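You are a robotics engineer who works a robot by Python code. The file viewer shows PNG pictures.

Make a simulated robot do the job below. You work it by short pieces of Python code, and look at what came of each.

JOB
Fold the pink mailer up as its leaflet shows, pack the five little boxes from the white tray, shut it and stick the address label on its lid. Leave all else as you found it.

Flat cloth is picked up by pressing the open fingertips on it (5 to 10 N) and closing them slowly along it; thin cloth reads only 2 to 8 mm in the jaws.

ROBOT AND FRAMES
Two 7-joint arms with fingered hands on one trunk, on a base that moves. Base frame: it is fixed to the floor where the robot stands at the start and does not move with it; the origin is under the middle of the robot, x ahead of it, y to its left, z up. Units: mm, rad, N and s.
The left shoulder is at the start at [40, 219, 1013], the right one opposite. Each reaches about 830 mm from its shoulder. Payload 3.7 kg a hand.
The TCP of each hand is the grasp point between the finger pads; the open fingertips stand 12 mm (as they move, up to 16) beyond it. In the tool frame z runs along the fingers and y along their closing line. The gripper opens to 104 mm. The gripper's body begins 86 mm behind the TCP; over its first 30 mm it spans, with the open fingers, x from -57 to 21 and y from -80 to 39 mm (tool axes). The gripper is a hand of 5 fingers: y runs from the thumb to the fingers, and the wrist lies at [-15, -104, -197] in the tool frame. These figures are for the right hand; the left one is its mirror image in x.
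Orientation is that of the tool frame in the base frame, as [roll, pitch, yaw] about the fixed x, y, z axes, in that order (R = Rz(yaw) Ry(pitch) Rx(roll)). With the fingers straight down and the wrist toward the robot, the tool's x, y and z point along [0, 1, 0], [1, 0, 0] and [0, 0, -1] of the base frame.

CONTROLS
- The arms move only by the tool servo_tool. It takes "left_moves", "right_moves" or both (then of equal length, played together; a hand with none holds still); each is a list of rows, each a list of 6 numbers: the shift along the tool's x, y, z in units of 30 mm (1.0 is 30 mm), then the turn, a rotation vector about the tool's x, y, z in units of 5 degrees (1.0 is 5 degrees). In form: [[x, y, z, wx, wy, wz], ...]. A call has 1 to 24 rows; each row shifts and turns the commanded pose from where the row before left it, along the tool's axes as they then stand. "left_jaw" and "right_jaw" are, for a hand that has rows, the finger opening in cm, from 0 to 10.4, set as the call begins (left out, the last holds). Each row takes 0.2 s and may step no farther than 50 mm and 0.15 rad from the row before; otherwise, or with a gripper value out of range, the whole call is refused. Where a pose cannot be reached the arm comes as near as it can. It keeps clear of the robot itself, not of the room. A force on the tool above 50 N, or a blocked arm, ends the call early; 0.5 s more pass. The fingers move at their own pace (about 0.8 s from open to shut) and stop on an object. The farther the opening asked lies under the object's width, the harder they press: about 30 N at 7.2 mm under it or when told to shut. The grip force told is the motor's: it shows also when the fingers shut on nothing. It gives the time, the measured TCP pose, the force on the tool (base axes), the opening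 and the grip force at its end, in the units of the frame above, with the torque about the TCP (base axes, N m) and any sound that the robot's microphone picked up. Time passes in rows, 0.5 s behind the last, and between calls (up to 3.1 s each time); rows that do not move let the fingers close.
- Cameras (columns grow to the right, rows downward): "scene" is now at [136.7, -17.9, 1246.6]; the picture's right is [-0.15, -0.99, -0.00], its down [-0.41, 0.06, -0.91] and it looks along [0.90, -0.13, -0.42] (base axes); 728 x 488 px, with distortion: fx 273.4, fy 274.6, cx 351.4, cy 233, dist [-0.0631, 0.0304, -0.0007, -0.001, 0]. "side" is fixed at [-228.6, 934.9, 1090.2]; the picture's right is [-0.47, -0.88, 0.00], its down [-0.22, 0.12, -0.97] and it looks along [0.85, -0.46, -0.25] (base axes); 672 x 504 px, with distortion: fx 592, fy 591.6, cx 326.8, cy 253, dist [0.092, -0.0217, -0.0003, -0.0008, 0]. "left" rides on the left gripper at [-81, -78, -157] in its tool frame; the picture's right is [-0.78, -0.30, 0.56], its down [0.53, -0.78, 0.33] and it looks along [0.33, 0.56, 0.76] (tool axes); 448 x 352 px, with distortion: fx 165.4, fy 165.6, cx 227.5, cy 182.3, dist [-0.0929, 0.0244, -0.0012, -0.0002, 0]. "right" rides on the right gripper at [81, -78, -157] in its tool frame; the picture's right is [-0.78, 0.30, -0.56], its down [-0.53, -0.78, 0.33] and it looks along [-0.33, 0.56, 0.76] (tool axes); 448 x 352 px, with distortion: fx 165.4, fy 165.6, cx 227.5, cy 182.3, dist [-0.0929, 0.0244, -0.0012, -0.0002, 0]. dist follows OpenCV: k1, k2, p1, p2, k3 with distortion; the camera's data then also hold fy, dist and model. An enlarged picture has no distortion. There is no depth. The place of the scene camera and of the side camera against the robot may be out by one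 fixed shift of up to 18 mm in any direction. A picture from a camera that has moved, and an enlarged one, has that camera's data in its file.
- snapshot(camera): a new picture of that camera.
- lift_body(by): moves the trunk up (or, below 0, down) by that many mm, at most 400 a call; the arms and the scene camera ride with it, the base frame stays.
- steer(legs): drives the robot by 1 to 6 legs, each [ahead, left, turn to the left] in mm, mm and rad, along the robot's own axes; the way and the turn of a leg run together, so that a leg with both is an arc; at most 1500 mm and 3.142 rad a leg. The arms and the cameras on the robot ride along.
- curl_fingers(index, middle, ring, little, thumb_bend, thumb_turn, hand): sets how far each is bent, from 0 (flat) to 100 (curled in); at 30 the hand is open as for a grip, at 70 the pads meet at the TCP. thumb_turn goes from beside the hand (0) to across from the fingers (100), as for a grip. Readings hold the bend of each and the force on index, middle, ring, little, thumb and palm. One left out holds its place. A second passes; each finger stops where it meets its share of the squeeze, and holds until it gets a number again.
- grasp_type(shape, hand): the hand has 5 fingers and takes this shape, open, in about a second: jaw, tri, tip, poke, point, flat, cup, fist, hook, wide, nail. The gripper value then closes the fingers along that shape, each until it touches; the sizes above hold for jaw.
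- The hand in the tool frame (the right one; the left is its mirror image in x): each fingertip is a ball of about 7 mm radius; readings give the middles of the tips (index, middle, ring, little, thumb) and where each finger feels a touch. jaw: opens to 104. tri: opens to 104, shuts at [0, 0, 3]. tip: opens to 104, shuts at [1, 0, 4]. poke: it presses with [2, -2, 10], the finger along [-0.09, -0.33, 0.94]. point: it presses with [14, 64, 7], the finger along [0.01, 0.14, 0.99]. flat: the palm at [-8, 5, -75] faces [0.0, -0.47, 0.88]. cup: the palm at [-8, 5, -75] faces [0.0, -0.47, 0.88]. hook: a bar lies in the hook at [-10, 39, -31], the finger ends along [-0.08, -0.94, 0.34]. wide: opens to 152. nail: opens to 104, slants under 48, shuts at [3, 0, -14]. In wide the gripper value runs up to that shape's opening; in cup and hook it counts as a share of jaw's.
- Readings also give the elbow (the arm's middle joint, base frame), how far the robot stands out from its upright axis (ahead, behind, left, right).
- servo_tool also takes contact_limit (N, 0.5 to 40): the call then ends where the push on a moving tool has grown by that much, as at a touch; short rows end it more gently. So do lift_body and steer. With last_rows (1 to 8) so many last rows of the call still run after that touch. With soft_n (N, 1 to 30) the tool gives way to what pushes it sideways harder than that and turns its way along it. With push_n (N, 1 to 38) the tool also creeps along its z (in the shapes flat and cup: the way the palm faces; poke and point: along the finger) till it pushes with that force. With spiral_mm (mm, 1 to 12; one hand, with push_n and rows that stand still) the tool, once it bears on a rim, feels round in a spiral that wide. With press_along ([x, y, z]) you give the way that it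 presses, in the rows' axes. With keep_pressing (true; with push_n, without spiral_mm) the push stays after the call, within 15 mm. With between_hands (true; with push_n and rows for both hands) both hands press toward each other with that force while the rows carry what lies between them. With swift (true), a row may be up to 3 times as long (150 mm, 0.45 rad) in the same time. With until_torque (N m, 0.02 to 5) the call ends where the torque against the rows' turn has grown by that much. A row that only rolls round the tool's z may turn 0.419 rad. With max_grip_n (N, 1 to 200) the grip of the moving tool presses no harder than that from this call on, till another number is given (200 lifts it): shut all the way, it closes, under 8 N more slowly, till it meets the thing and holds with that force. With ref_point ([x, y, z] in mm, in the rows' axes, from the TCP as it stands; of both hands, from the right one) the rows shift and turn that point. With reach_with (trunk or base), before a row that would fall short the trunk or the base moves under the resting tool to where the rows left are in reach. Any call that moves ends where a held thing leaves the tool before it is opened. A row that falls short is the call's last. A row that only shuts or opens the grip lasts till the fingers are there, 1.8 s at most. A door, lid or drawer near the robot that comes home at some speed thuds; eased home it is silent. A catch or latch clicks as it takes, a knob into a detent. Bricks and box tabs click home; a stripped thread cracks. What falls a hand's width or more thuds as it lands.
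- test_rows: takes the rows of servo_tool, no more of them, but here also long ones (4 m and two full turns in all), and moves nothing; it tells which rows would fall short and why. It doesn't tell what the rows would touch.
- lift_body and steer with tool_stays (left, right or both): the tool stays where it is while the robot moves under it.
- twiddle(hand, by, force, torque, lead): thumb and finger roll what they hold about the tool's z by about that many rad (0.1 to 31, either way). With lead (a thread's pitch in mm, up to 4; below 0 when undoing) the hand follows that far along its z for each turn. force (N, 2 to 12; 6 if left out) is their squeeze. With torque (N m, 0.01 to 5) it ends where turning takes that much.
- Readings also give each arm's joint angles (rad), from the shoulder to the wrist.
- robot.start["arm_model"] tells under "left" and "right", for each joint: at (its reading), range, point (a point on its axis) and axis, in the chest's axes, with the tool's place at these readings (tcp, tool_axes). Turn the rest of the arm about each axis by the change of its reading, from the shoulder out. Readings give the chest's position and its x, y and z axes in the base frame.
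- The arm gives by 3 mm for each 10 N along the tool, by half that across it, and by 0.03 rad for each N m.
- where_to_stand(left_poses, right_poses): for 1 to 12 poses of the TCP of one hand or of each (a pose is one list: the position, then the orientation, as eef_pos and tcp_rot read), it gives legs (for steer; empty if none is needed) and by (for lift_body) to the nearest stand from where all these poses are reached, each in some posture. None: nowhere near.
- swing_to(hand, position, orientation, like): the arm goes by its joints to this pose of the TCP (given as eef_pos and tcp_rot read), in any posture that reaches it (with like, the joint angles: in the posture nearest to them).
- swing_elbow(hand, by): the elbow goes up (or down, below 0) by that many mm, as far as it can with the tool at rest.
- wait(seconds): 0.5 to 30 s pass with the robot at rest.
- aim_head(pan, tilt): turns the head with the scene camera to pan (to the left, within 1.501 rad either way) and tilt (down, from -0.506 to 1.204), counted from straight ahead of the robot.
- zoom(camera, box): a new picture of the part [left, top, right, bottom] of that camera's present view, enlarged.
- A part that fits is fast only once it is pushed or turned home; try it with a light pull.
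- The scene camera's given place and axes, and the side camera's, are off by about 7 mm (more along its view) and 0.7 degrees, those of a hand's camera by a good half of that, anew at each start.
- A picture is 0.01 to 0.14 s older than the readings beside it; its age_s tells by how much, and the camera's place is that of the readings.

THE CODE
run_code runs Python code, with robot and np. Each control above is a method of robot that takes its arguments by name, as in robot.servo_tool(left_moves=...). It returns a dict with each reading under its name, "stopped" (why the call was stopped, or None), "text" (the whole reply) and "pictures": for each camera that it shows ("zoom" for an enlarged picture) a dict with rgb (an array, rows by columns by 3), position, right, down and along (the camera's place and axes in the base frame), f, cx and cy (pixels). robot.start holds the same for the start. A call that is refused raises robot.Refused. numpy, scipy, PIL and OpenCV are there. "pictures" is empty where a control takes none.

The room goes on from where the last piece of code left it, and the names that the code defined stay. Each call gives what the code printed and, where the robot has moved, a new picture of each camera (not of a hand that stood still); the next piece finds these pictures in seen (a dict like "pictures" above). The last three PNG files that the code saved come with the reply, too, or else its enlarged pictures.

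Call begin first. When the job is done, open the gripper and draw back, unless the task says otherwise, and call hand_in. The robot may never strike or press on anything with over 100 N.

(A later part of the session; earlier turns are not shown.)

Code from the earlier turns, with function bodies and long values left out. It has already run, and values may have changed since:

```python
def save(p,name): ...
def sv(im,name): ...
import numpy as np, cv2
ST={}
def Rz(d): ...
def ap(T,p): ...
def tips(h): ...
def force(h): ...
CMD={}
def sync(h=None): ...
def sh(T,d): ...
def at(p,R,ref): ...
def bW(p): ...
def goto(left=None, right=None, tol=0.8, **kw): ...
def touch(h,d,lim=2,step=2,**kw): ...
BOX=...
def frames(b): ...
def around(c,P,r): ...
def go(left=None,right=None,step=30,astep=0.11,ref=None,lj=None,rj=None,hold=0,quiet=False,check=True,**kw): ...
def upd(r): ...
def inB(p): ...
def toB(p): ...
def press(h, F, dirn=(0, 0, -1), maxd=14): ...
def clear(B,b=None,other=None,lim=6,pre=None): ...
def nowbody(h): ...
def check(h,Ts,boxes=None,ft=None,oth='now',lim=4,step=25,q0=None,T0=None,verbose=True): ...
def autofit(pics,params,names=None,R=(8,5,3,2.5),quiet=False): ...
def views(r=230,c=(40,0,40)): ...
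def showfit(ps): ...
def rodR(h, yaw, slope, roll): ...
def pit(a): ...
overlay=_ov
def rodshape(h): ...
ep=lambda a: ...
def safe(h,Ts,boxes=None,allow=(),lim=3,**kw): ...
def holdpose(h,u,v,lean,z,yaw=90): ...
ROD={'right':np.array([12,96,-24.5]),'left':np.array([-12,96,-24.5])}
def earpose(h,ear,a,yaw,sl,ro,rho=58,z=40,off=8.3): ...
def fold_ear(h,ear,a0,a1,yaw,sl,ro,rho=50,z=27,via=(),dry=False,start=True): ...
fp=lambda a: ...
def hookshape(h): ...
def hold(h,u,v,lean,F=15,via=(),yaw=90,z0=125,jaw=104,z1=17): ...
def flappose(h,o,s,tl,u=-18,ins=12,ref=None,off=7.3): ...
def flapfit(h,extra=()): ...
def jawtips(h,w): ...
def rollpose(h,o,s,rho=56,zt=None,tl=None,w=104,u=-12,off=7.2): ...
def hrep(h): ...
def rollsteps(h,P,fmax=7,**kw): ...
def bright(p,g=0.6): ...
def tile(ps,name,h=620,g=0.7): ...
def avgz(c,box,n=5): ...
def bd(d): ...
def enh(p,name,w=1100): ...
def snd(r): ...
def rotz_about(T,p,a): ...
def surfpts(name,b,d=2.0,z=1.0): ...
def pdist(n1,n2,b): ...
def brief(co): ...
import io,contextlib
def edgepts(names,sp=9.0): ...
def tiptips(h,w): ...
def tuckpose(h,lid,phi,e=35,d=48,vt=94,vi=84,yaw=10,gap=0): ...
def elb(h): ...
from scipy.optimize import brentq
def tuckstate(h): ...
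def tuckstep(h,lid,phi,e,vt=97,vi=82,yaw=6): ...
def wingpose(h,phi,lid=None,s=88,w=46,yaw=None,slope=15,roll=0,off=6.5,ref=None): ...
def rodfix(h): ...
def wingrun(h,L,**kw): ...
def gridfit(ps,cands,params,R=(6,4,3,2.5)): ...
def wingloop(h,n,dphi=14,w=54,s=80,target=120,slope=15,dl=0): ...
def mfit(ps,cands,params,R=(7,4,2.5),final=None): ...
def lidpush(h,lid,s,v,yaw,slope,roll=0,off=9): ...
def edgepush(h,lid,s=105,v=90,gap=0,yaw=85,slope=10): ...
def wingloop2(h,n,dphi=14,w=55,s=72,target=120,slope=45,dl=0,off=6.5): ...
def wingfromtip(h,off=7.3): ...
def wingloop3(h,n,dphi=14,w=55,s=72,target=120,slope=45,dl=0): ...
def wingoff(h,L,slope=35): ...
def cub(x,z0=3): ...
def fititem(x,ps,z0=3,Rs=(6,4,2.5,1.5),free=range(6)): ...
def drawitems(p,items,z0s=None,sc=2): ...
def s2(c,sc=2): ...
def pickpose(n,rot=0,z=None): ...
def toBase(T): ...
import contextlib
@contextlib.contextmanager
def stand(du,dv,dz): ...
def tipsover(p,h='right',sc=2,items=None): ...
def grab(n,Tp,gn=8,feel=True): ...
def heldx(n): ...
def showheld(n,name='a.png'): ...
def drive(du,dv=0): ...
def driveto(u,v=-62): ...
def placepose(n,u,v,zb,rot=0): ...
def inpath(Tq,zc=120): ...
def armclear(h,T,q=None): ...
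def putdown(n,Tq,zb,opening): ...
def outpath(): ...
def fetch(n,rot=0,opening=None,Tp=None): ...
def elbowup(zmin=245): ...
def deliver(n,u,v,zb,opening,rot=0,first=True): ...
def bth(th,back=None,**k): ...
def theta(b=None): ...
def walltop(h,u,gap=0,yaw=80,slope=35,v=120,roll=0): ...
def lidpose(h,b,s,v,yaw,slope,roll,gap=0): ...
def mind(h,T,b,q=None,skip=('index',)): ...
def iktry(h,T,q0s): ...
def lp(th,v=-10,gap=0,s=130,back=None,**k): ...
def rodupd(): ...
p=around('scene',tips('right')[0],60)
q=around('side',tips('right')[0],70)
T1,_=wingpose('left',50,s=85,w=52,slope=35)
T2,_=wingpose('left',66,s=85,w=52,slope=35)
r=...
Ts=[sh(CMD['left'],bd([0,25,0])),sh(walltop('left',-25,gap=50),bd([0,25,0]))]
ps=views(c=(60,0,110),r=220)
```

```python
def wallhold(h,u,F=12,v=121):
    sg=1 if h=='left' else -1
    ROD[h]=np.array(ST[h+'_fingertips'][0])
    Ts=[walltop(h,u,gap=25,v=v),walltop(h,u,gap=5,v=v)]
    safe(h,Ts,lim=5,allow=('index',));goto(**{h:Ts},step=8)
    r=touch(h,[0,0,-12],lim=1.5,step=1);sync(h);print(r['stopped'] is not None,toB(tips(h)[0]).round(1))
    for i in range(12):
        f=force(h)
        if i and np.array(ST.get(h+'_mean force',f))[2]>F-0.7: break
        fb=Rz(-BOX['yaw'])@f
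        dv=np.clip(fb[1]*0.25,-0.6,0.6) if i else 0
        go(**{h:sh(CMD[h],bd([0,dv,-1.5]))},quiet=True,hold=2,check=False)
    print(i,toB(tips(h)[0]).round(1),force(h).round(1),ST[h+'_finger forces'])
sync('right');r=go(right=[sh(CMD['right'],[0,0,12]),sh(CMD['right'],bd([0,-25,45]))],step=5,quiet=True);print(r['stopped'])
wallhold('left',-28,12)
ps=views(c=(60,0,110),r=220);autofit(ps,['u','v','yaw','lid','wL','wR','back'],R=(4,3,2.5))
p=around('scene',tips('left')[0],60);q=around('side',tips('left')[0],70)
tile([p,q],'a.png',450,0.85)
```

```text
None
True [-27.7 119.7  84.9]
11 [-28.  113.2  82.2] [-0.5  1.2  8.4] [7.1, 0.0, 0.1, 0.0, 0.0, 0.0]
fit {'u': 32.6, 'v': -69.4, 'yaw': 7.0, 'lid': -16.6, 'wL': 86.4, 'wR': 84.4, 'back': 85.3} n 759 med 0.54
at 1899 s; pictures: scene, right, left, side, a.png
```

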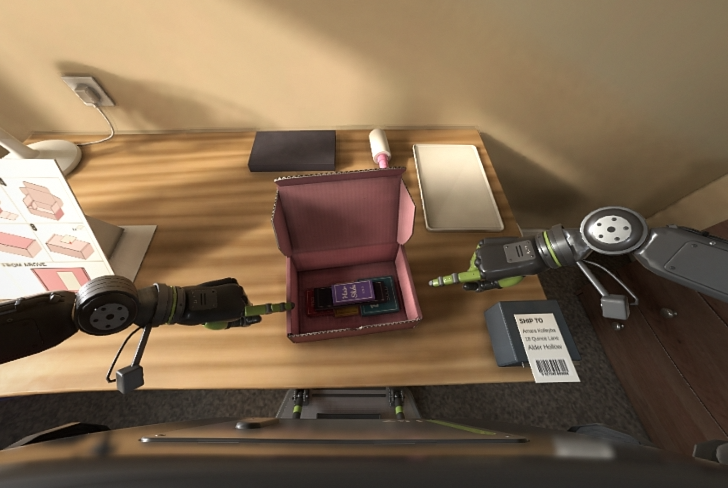

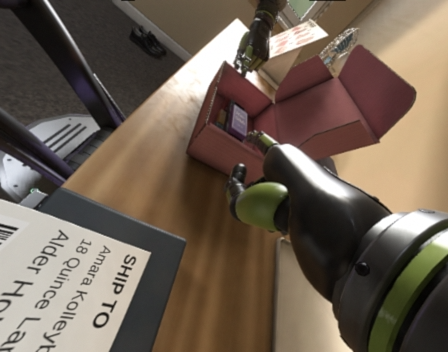

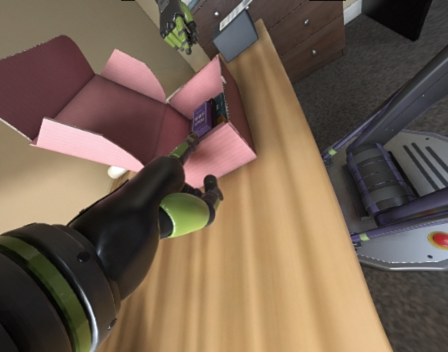

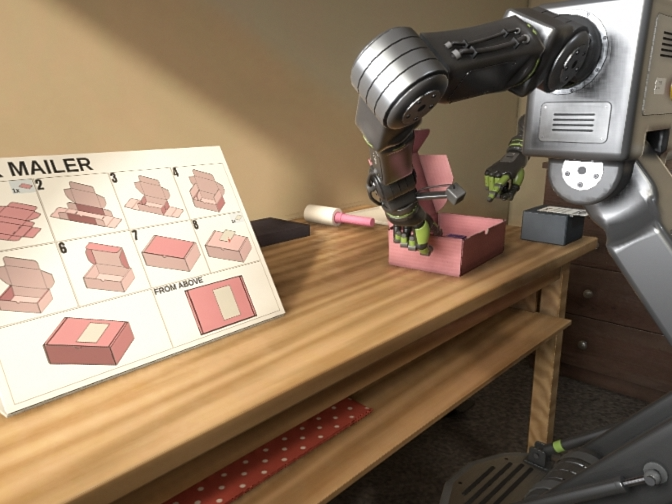

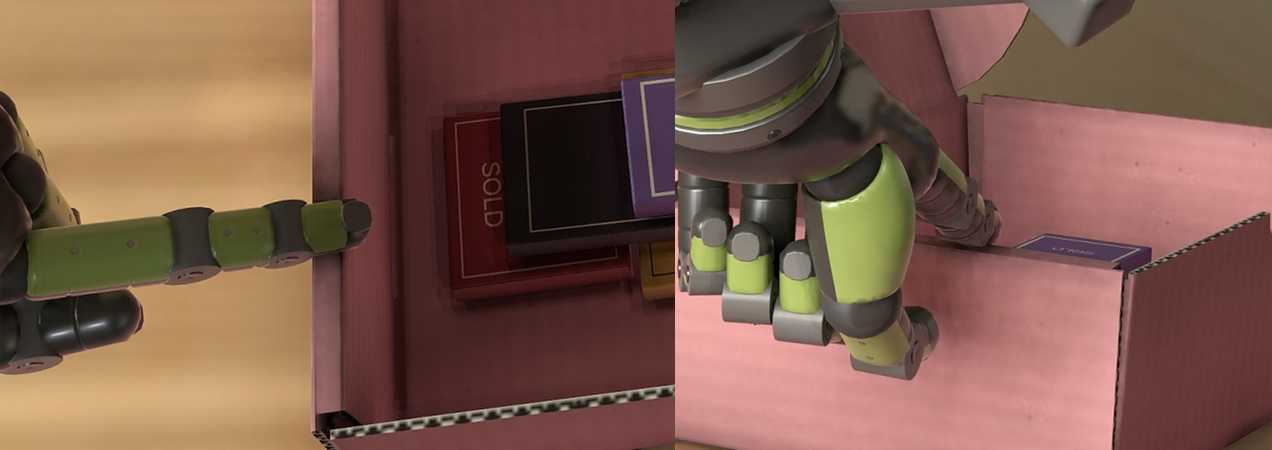

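```python
ROD['right']=np.array(ST['right_fingertips'][0]);print(ROD)
T1,_=wingpose('right',55,s=85,w=52,slope=35);T2,_=wingpose('right',74,s=85,w=52,slope=35)
Ts=[sh(CMD['right'],bd([0,-25,25])),sh(T1,bd([0,-15,0])),T2]
safe('right',Ts,lim=5,allow=('index',));goto(right=Ts,step=12)
for phi in(84,92,100,90,80,66):
    T,b=wingpose('right',phi,s=85,w=52,slope=35,off=7,ref=ST['right_fingertips'][0]);r=go(right=T,step=3,astep=0.04,quiet=True)
    print(phi,round(wingfromtip('right'),1),ST['right_finger forces'][0],r['stopped'])
ps=views(c=(60,0,110),r=220);autofit(ps,['u','v','yaw','lid','wL','wR','back'],R=(4,3,2.5));showfit(ps)
print(force('left').round(1),toB(tips('left')[0]).round(1))
```

```text
{'right': array([ 12. ,  96. , -25.4]), 'left': array([-11.7,  95.8, -25.6])}
84 84.0 0.0 None
92 89.8 0.0 None
100 99.8 0.6 None
90 89.0 0.0 None
80 76.7 0.1 None
66 64.3 0.0 None
fit {'u': 32.8, 'v': -69.3, 'yaw': 7.0, 'lid': -16.6, 'wL': 86.4, 'wR': 91.3, 'back': 85.3} n 757 med 0.54
[-0.2 -0.2  8.2] [-26.2 113.9  82.7]
at 1911 s; pictures: scene, right, side, a.png, b.png
```

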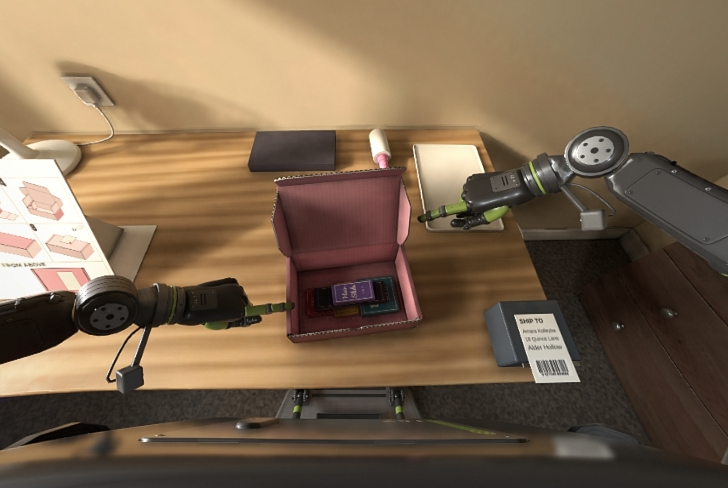

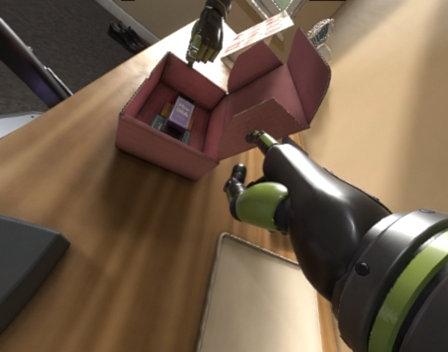

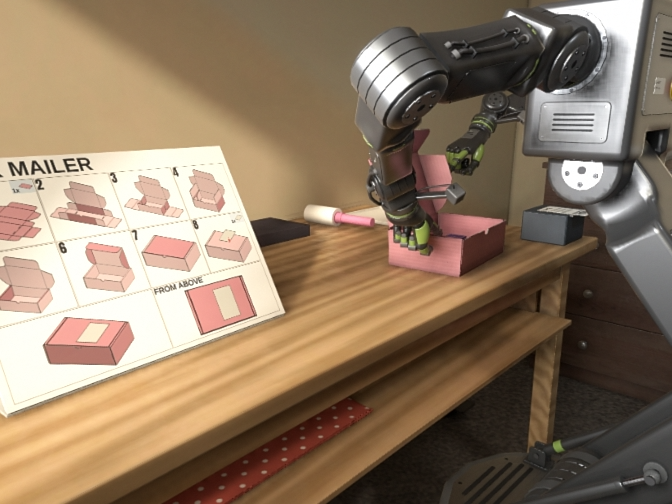

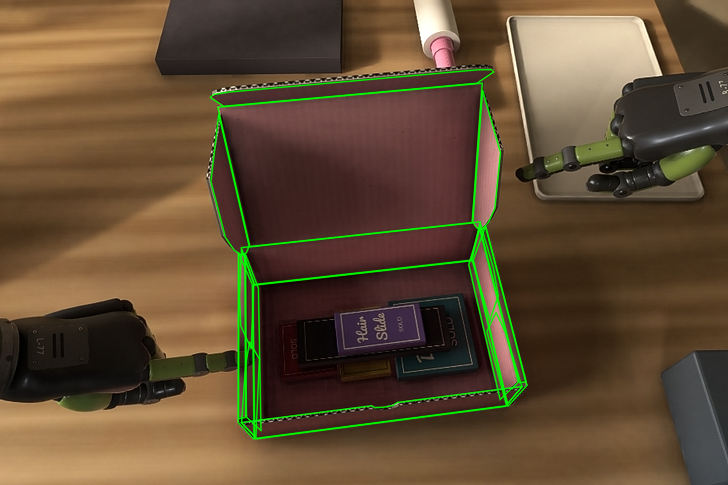

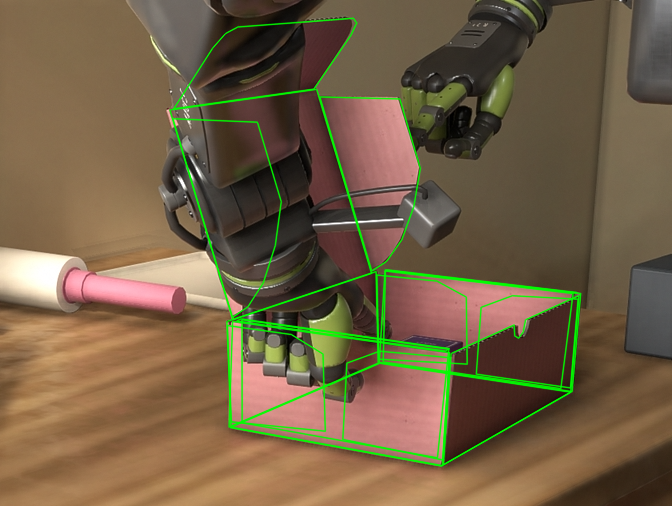

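```python
ROD['right']=np.array(ST['right_fingertips'][0]);th0=theta();print(th0)
Ta,_=lp(th0,v=-175,gap=22,back=BOX['back']);Tb,_=lp(th0,v=15,gap=20,back=BOX['back']);Tc,_=lp(th0,v=15,gap=6,back=BOX['back'])
Ts=[sh(CMD['right'],bd([10,-45,10])),Ta,Tb,Tc]
q,res=check('right',Ts,lim=12,verbose=True)
safe('right',Ts,lim=4,allow=('index',))
r=goto(right=Ts,step=14,astep=0.05)
print(ST['right_joint angles'],toB(tips('right')[0]).round(1),ST['right_finger forces'],force('left').round(1),toB(tips('left')[0]).round(1))
```

```text
-21.330047449866314
0 q [ 0.86  1.17 -0.9   1.7   1.97 -1.25 -1.14] margin 0.75  {}
1 q [ 1.13  0.42 -0.9   0.39  2.09 -1.93 -1.96] margin 0.08 IKERR 21 {}
2 q [ 1.2  -0.01 -0.8   0.06  1.94 -1.82 -2.  ] margin 0.03 IKERR 18 {}
3 q [ 1.2  -0.01 -0.82  0.06  1.96 -1.85 -1.99] margin 0.03 IKERR 20 {'index/lid': 4.8, 'index/tuck': 9.0}
Traceback (most recent call last):
  File "code226", line 6, in <module>
    r=goto(right=Ts,step=14,astep=0.05)
  File "code15", line 7, in goto
    r=go(left,right,**kw)
Short: right hand would fall short: row 13, 14 (row 13: joint 6 at its end (1 is at the shoulder); short by 9.0 mm and 0.052 rad; another posture of the arm reaches the last pose; with reach_with the robot looks for a place from which the rows are in reach) (of 24)
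at 1911 s; pictures: scene, side
```

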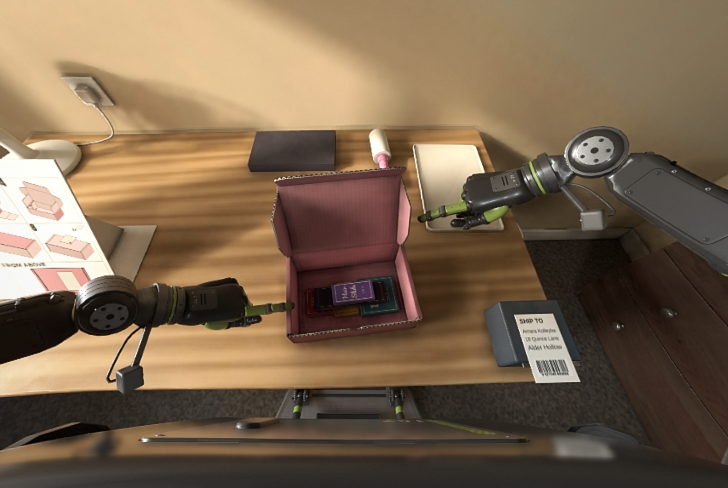

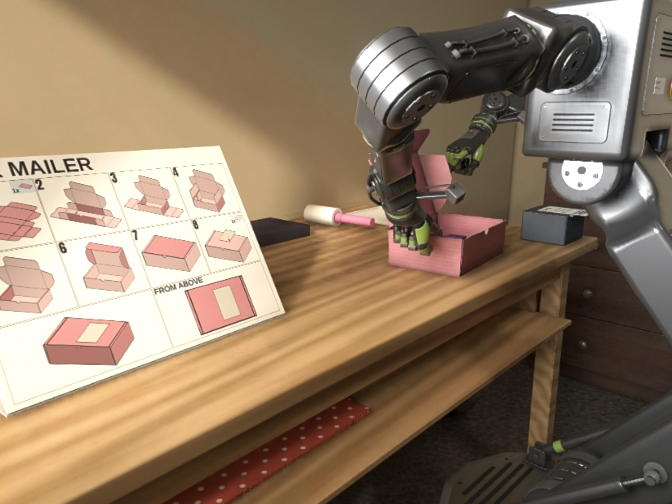

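```python
sync('left');r=go(left=[sh(CMD['left'],bd([0,3,14])),sh(CMD['left'],bd([0,12,38]))],step=4,quiet=True);print(r['stopped'])
sync('right');goto(right=sh(CMD['right'],bd([10,-40,10])),step=12)
r=robot.steer(legs=[[18,0,0.17]],tool_stays='both');upd(r);print(r['stopped'],snd(r),bW(np.array(ST['chest position'])).round(0),ST['robot x, y, heading'])
r=robot.aim_head(pan=-0.17,tilt=1.0);upd(r)
sync('left');sync('right');print(ST['left_joint angles'],ST['right_joint angles'])
ps=views(c=(60,0,110),r=220);autofit(ps,['u','v','yaw','lid','wL','wR','back'],R=(5,3,2.5));showfit(ps)
rodupd();th0=theta()
Ta,_=lp(th0,v=-175,gap=22,back=BOX['back']);Tb,_=lp(th0,v=15,gap=20,back=BOX['back']);Tc,_=lp(th0,v=15,gap=6,back=BOX['back'])
Ta=at(ap(Ta,ROD['right']),rodR('right',95,10,0),ROD['right'])
q,res=check('right',[Ta,Tb,Tc],lim=12,verbose=True)
```

```text
None
None [] [-257.  -63.  409.] [495.0, -1.2, 0.509]
[0.55, 1.354, -1.122, 2.337, 1.499, -0.675, -0.702] [0.628, 1.566, -0.871, 1.911, 2.208, -0.997, -1.262]
fit {'u': 30.4, 'v': -63.5, 'yaw': 6.3, 'lid': -15.8, 'wL': -58.8, 'wR': 91.1, 'back': 84.7} n 771 med 0.57
0 q [ 0.79  0.97 -0.85  1.1   2.37 -1.54 -1.72] margin 0.47  {}
1 q [ 0.89  0.59 -0.96  1.12  2.27 -1.41 -1.62] margin 0.49  {}
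2 q [ 0.86  0.63 -0.95  1.21  2.28 -1.38 -1.58] margin 0.59  {'index/lid': 4.8, 'index/tuck': 9.0}
at 1920 s; pictures: scene, right, left, side, a.png, b.png
```

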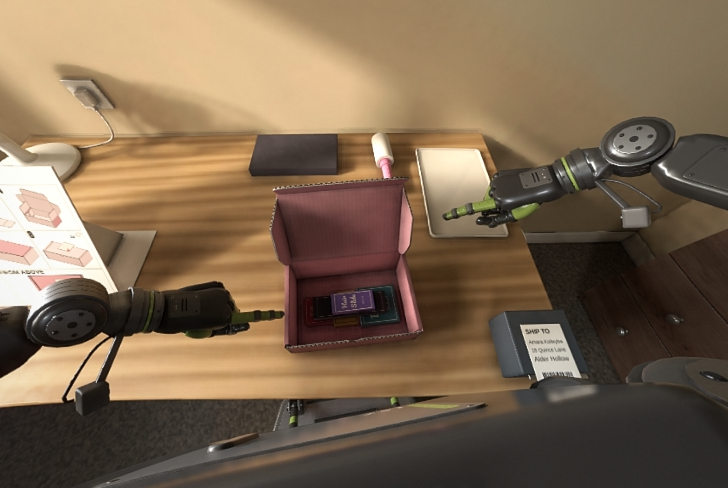

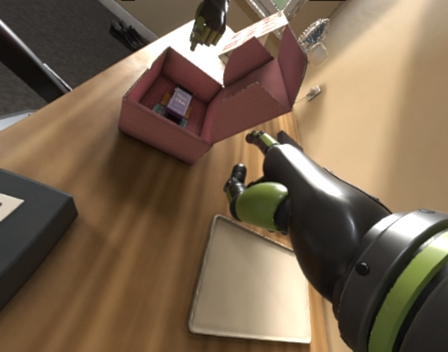

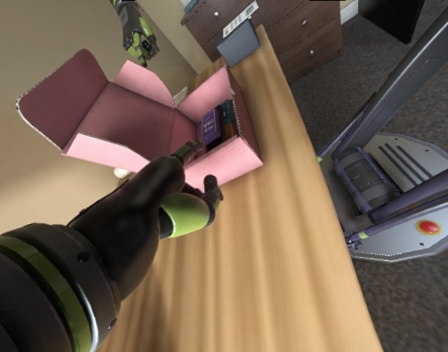

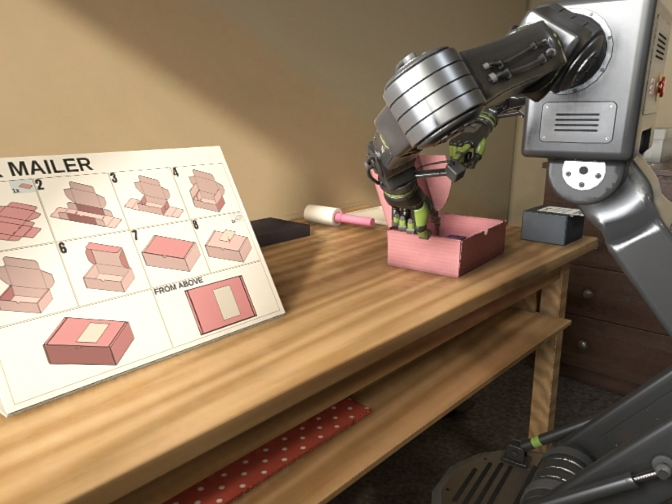

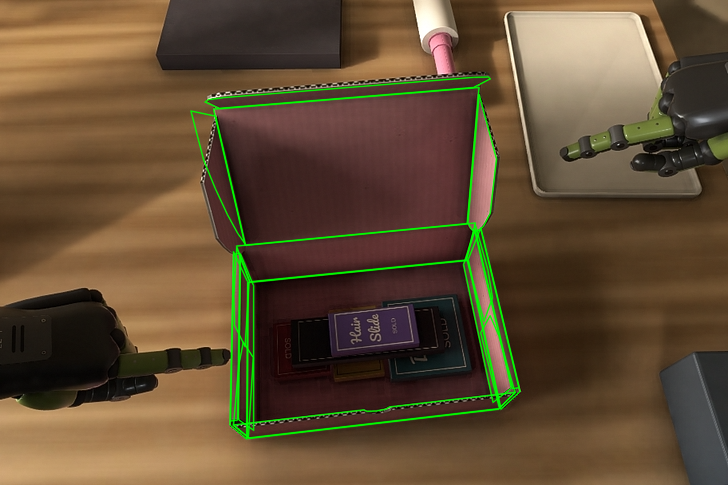

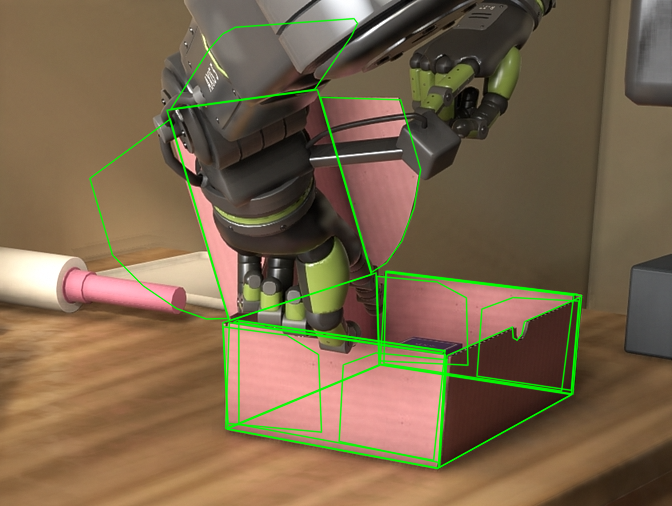

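```python
BOX['wL']=86.4
autofit(ps,['u','v','yaw','lid','wR','back'],R=(3,2.5));autofit(ps[:1],['wL'],R=(3,2.5))
print(elb('left'),clear(nowbody('left'),lim=60))
def wallhold(h,u,F=9,v=122,slope=48,yaw=85):
    sg=1 if h=='left' else -1
    ROD[h]=np.array(ST[h+'_fingertips'][0])
    Ts=[walltop(h,u,gap=22,v=v+3,slope=slope,yaw=yaw),walltop(h,u,gap=4,v=v,slope=slope,yaw=yaw)]
    safe(h,Ts,lim=5,allow=('index',));goto(**{h:Ts},step=8,astep=0.05)
    r=touch(h,[0,0,-12],lim=1.5,step=1);sync(h);print(r['stopped'] is not None,toB(tips(h)[0]).round(1))
    for i in range(14):
        f=force(h)
        if i and np.array(ST.get(h+'_mean force',f))[2]>F-0.7: break
        dv=np.clip((sg*(v-1.5)-toB(tips(h)[0])[1])*0.7,-1.2,1.2)
        go(**{h:sh(CMD[h],bd([0,dv,-1.2]))},quiet=True,hold=2,check=False)
    print(i,toB(tips(h)[0]).round(1),force(h).round(1),ST[h+'_finger forces'],ST[h+'_fingertips'][0])
wallhold('left',-30)
ps=views(c=(60,0,110),r=220);autofit(ps,['u','v','yaw','lid','wR','back'],R=(4,3,2.5))
p=around('scene',tips('left')[0],60);q=around('left',tips('left')[0],70)
tile([p,q],'a.png',450,0.85)
```

```text
fit {'u': 30.4, 'v': -63.5, 'yaw': 6.3, 'lid': -16.0, 'wR': 91.1, 'back': 84.8} n 776 med 0.57
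fit {'wL': 86.4} n 459 med 0.66
[-254.  472.  343.] {('index', 'front'): 49.1, ('index', 'eFL'): 25.7, ('index', 'eBL'): 47.8, ('index', 'oL'): 17.9, ('index', 'sL'): 17.1, ('index', 'iL'): 19.9}
True [-29.4 118.1  85.9]
13 [-30.8 119.   82.9] [0.1 0.2 8.3] [8.3, 0.0, 0.1, 0.0, 0.0, 0.0] [-13.2, 103.5, -33.4]
fit {'u': 30.7, 'v': -64.1, 'yaw': 6.4, 'lid': -16.2, 'wR': 91.4, 'back': 85.0} n 743 med 0.6
at 1939 s; pictures: scene, left, side, a.png
```

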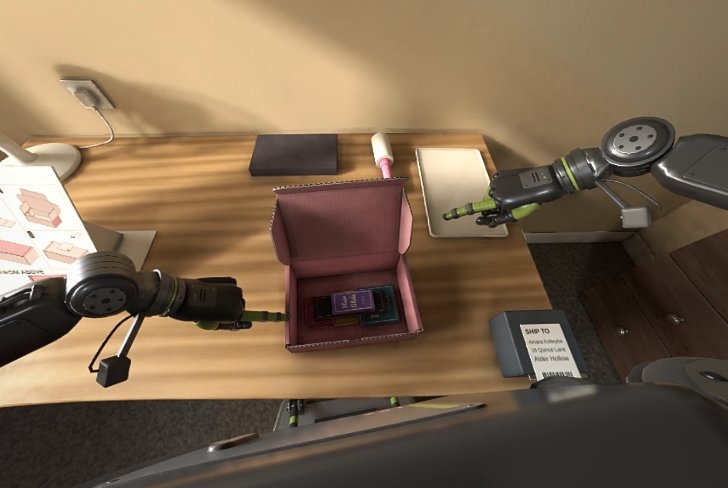

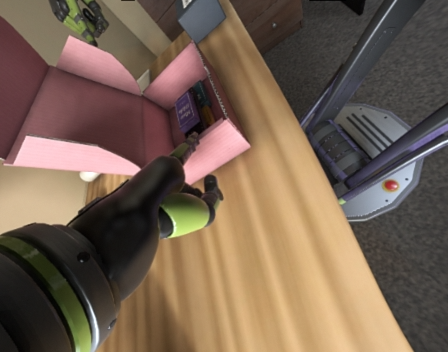

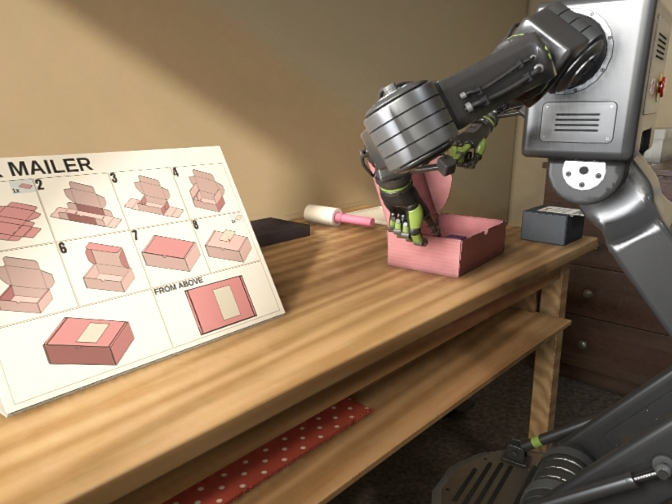

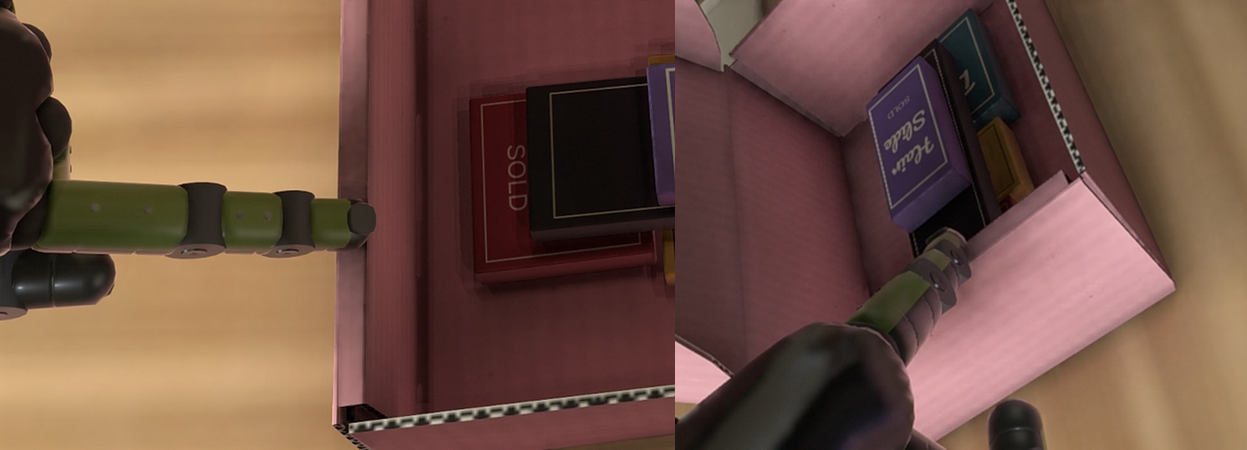

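```python
ROD['right']=np.array(ST['right_fingertips'][0]);th0=theta();VP=15
Ta,_=lp(th0,v=-175,gap=22,back=BOX['back']);Tb,_=lp(th0,v=VP,gap=20,back=BOX['back']);Tc,_=lp(th0,v=VP,gap=6,back=BOX['back'])
Ta=at(ap(Ta,ROD['right']),rodR('right',95,10,0),ROD['right'])
Ts=[Ta,Tb,Tc]
safe('right',Ts,lim=4,allow=('index',))
r=goto(right=Ts,step=14,astep=0.05)
print(ST['right_joint angles'],toB(tips('right')[0]).round(1),ST['right_finger forces'],force('left').round(1),toB(tips('left')[0]).round(1))
def lidfromtip(h='right',off=7):
    t=tips(h)[0];f=lambda a:ap(np.linalg.inv(frames(dict(BOX,lid=a))['lid']),t)[2]+off
    return brentq(f,BOX['lid']-35,BOX['lid']+45)
def lidstep(th,v=None,s=130,fit=True,step=3):
    ROD['right']=np.array(ST['right_fingertips'][0])
    t0=theta();L=[lp(t,v=VP if v is None else v,s=s,back=BOX['back'])[0] for t in np.linspace(t0,th,max(2,int(abs(th-t0)/4)+1))[1:]]
    r=go(right=L,step=step,astep=0.03,quiet=True,hold=1)
    ps=views(c=(30,0,110),r=210)
    with contextlib.redirect_stdout(io.StringIO()):
        BOX['lid']=lidfromtip();mfit(ps,{'back':[BOX['back'],BOX['back']+4]},['back','lid','u','v','yaw'],R=(5,3,2.5),final=['u','v','yaw','back','lid','tuck'])
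    print(round(theta(),1),{k:round(BOX[k],1) for k in('u','v','yaw','back','lid','tuck')},'tip',round(lidfromtip(),1),r['stopped'],ST['right_finger forces'][0],force('right').round(1),'L',force('left').round(1),snd(r))
    return ps
for th in(-13,-3):
    ps=lidstep(th)
showfit(ps)
```

```text
[0.855, 0.634, -0.935, 1.215, 2.269, -1.389, -1.583] [146.7  14.5 192.9] [0.0, 0.0, 0.0, 0.0, 0.0, 0.1] [-1.4 -0.4  8.5] [-30.2 121.4  82.8]
-15.5 {'u': 30.7, 'v': -64.0, 'yaw': 6.2, 'back': 85.4, 'lid': -10.8, 'tuck': 55.4} tip -9.9 None 0.2 [-0.1  0.4 -0.1] L [-0.7  1.1  9.7] []
-7.0 {'u': 30.7, 'v': -64.2, 'yaw': 6.1, 'back': 88.0, 'lid': -5.0, 'tuck': 55.6} tip -4.4 None 0.4 [ 0.1 -0.1 -0.4] L [-0.4  1.3  8.9] []
at 1952 s; pictures: scene, right, side, a.png, b.png
```

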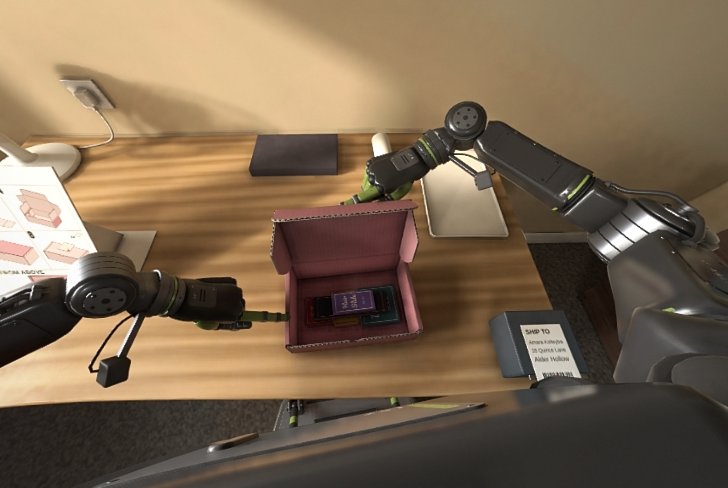

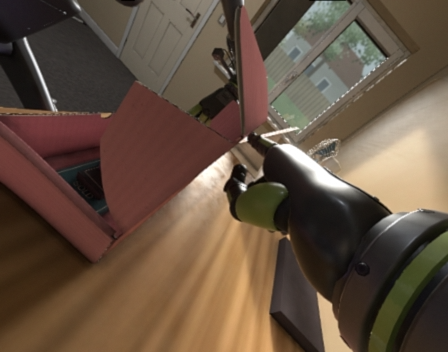

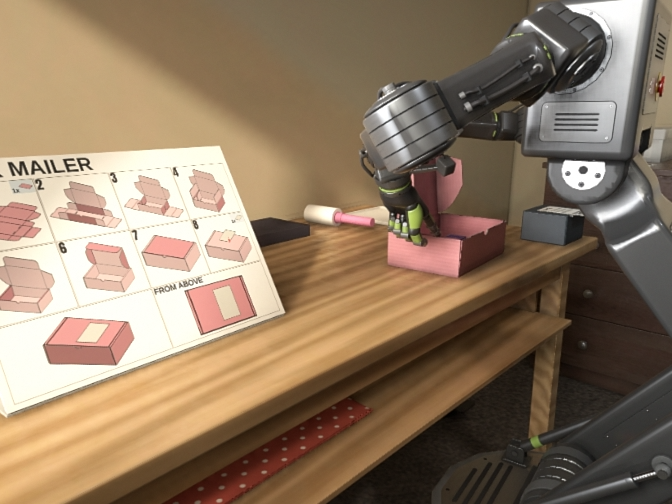

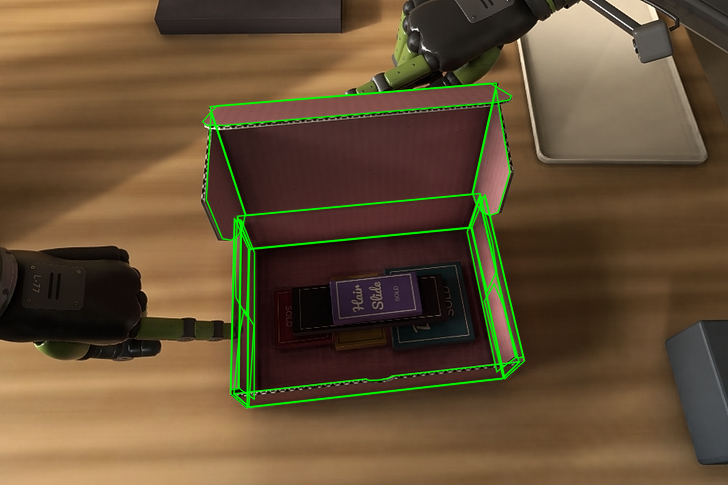

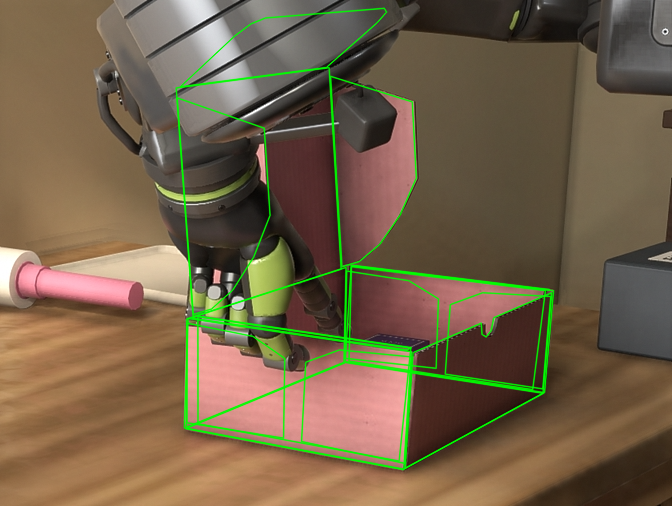

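```python
for th in(5,15,25):
    ps=lidstep(th)
    if ST['right_finger forces'][0]>4: break
a=around('scene',inB([45,115,85]),70);b_=around('scene',inB([45,-115,85]),70);c_=around('right',inB([45,-115,85]),80)
tile([a,b_,c_],'c.png',520,0.75);sv(overlay(ps[0]),'a.png');sv(overlay(ps[1]),'b.png')
```

```text
1.7 {'u': 30.6, 'v': -64.2, 'yaw': 6.1, 'back': 91.5, 'lid': 0.2, 'tuck': 55.4} tip 0.0 None 0.9 [ 0.7 -0.5 -0.9] L [-0.3  1.   8.5] []
13.7 {'u': 31.1, 'v': -64.3, 'yaw': 6.0, 'back': 92.6, 'lid': 11.1, 'tuck': 55.6} tip 11.4 None 1.0 [ 0.5 -0.6  0. ] L [0.  0.  9.5] []
24.1 {'u': 30.5, 'v': -64.4, 'yaw': 5.9, 'back': 91.7, 'lid': 22.4, 'tuck': 55.3} tip 22.5 None 1.2 [ 1.5  0.2 -0.6] L [-1.3  0.7  9.6] []
at 1959 s; pictures: scene, right, side, a.png, b.png
```

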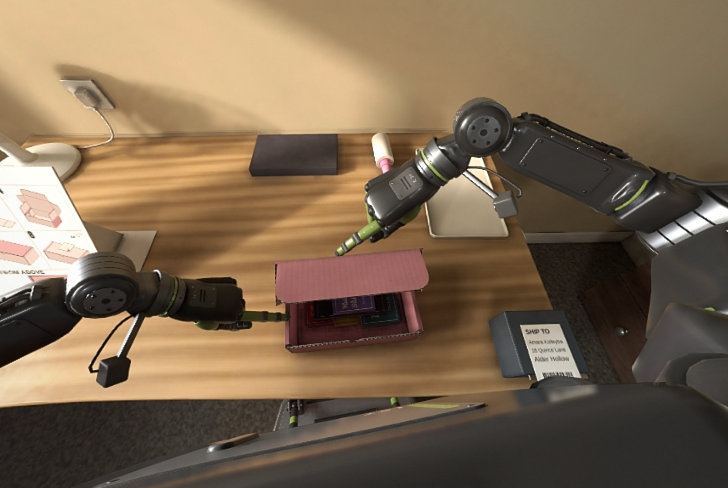

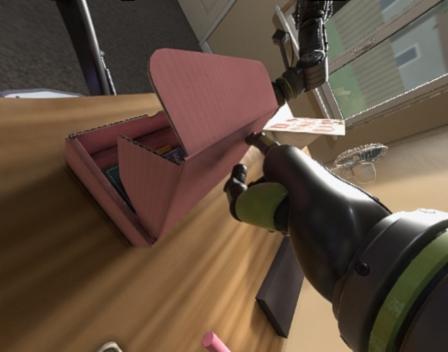

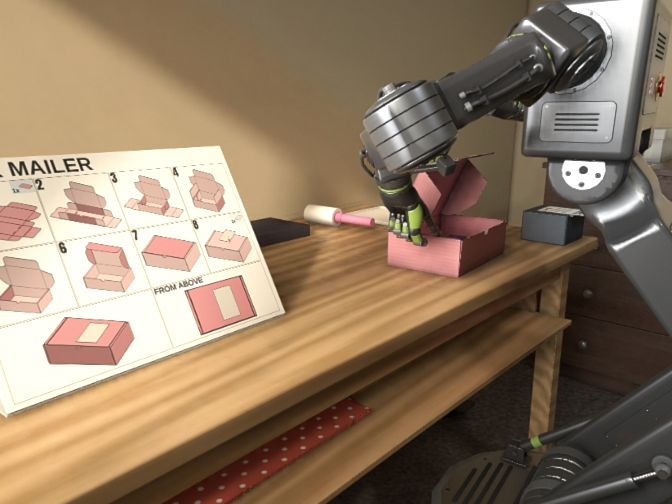

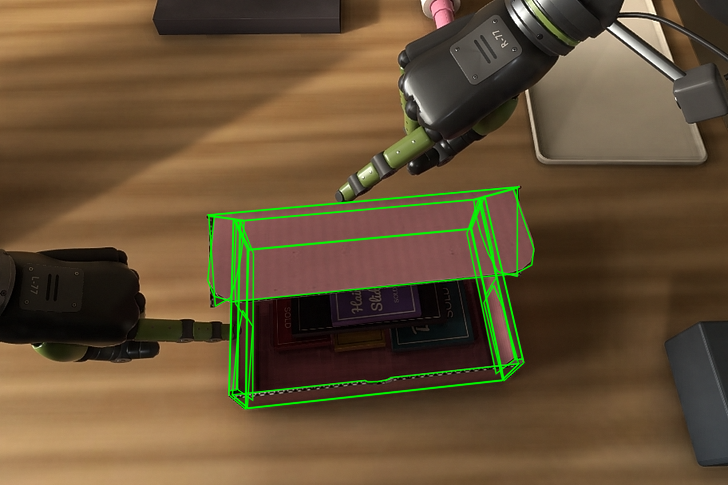

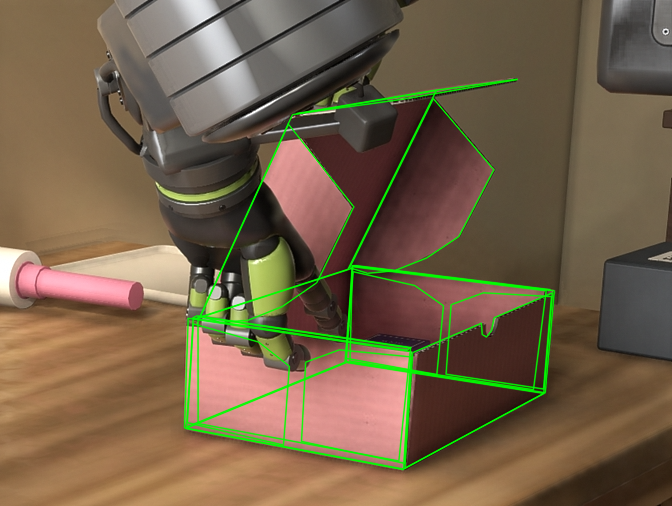

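```python
for th in(37,42,47):
    print(th,{k:round(v,1) for k,v in clear(nowbody('left'),bth(th),lim=12).items() if k[1] in('wL','tuck','lid')})
ps=lidstep(37)
a=around('left',inB([30,115,95]),80);c_=around('right',inB([30,-115,95]),90);d_=around('side',inB([0,0,100]),150)
tile([a,c_,d_],'a.png',520,0.75)
```

```text
37 {('index', 'wL'): 3.1}
42 {('index', 'wL'): 0.6}
47 {('index', 'wL'): -1.7}
33.5 {'u': 22.7, 'v': -68.2, 'yaw': 2.5, 'back': 91.4, 'lid': 32.1, 'tuck': 54.7} tip 32.8 None 1.4 [ 1.2 -1.   0.7] L [ 0.  -1.5  7. ] []
at 1962 s; pictures: scene, right, side
```

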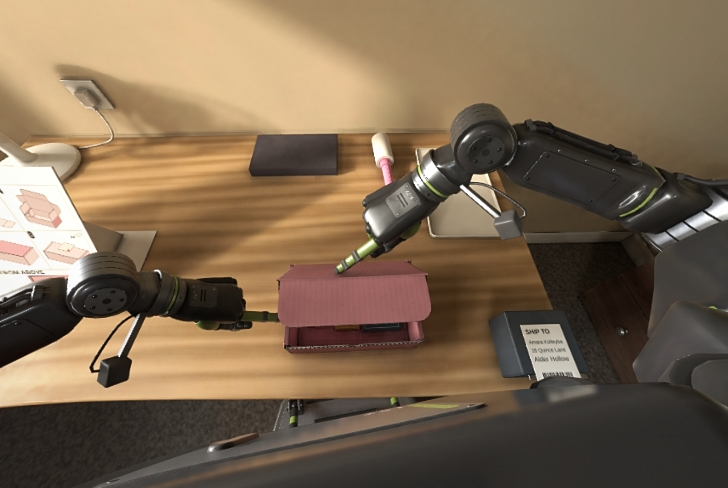

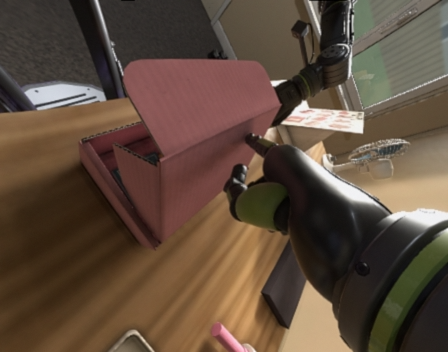

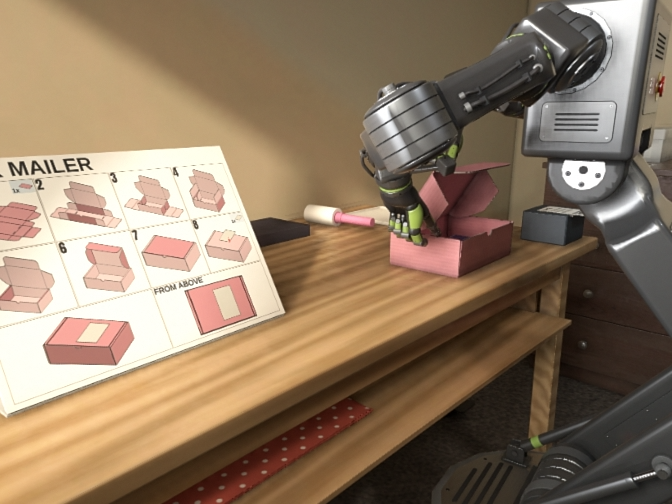

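```python
a=around('left',inB([30,115,95]),80);c_=around('right',inB([30,-115,95]),90);d_=around('side',inB([0,0,90]),150)
tile([a,c_],'a.png',520,0.75);sv(overlay(d_),'b.png');save(d_,'c.png')
print(toB(tips('left')[0]).round(1),force('left').round(1),ST['left_finger forces'],ST['right_finger forces'],ST['right_touch'])
```

```text
[-30.6 122.7  82.2] [ 0.  -1.5  7. ] [8.0, 0.0, 0.0, 0.0, 0.1, 0.1] [1.4, 0.0, 0.1, 0.0, 0.0, 0.0] [[16.0, 102.5, -22.5], None, None, None, None]
at 1962 s; pictures: a.png, b.png, c.png
```

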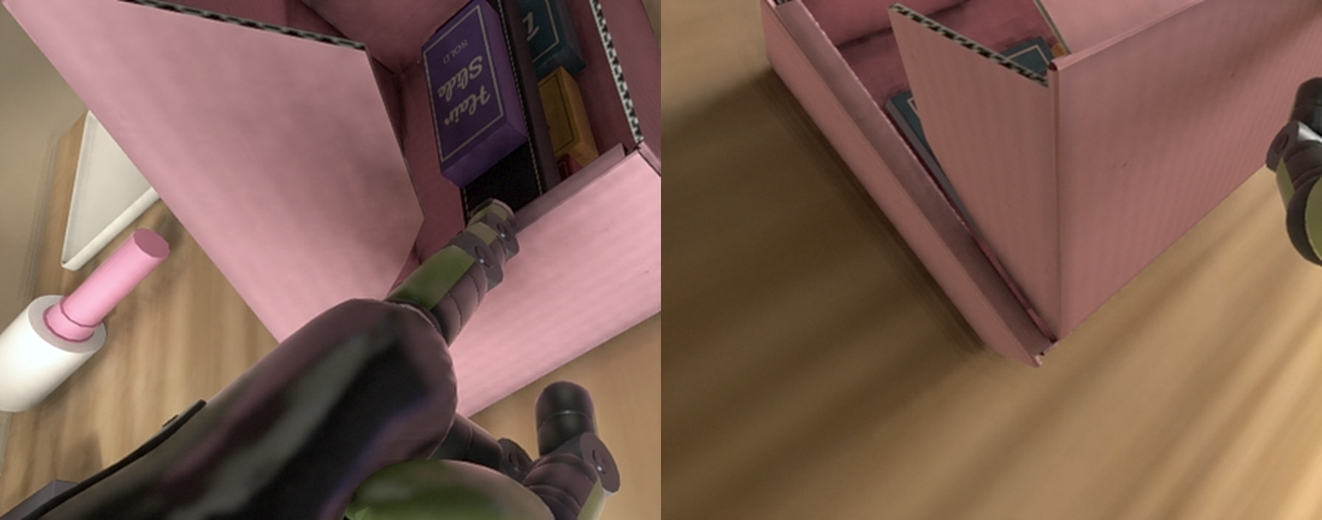

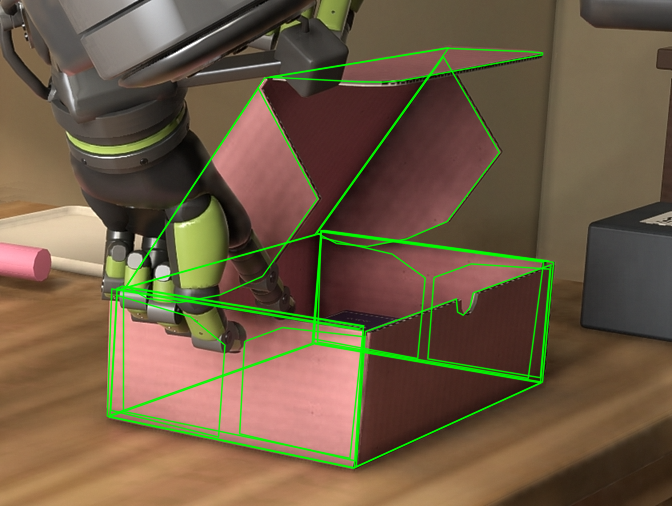

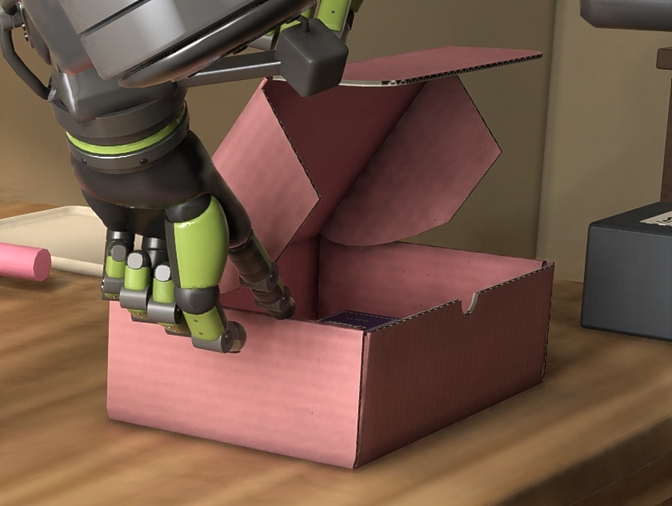

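```python
def lidloc(h='right'):
    l=ap(np.linalg.inv(frames(BOX)['lid']),tips(h)[0]);return l[0]-154.3,l[1],l[2]
def lidstep(th,v=None,s=None,step=3,params=('u','v','yaw','back','lid','tuck')):
    ROD['right']=np.array(ST['right_fingertips'][0])
    s0,v0,_=lidloc();s=s0 if s is None else s;v=v0 if v is None else v
    t0=theta();n=max(1,int(abs(th-t0)/4));L=[lp(t0+(th-t0)*a,v=v0+(v-v0)*a,s=s0+(s-s0)*a,back=BOX['back'])[0] for a in np.linspace(0,1,n+1)[1:]]
    r=go(right=L,step=step,astep=0.03,quiet=True,hold=1)
    ps=views(c=(10,0,100),r=200)
    with contextlib.redirect_stdout(io.StringIO()):
        BOX['lid']=lidfromtip();mfit(ps,{'u':[BOX['u'],BOX['u']-5]},['back','lid','u','v','yaw'],R=(6,4,2.5),final=list(params))
    print(round(theta(),1),{k:round(BOX[k],1) for k in params},'loc',np.round(lidloc(),1),r['stopped'],ST['right_finger forces'][0],force('right').round(1),'L',force('left').round(1),toB(tips('left')[0]).round(1),snd(r))
    return ps
print(lidloc())
ps=lidstep(41,v=25,s=120)
if ST['right_finger forces'][0]<3.5: ps=lidstep(48,v=32,s=112)
a=around('left',inB([20,115,95]),80);c_=around('right',inB([20,-115,95]),90)
tile([a,c_],'c.png',520,0.75);showfit(ps)
```

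```text
(np.float64(125.55510156475867), np.float64(21.6567727743409), np.float64(-5.614950564537963))
38.2 {'u': 22.7, 'v': -68.4, 'yaw': 2.5, 'back': 91.7, 'lid': 36.5, 'tuck': 54.7} loc [120.8  27.   -5.9] None 2.0 [1.7 0.1 0.5] L [-0.3 -1.1  7.8] [-30.5 123.1  82.1] []
45.8 {'u': 22.4, 'v': -68.5, 'yaw': 2.5, 'back': 91.7, 'lid': 44.1, 'tuck': 55.1} loc [112.9  34.   -6.4] None 3.0 [1.7 0.  2.9] L [-0.9 -1.4  7.9] [-30.2 122.1  82.6] []
at 1966 s; pictures: scene, right, side, c.png, a.png, b.png
```

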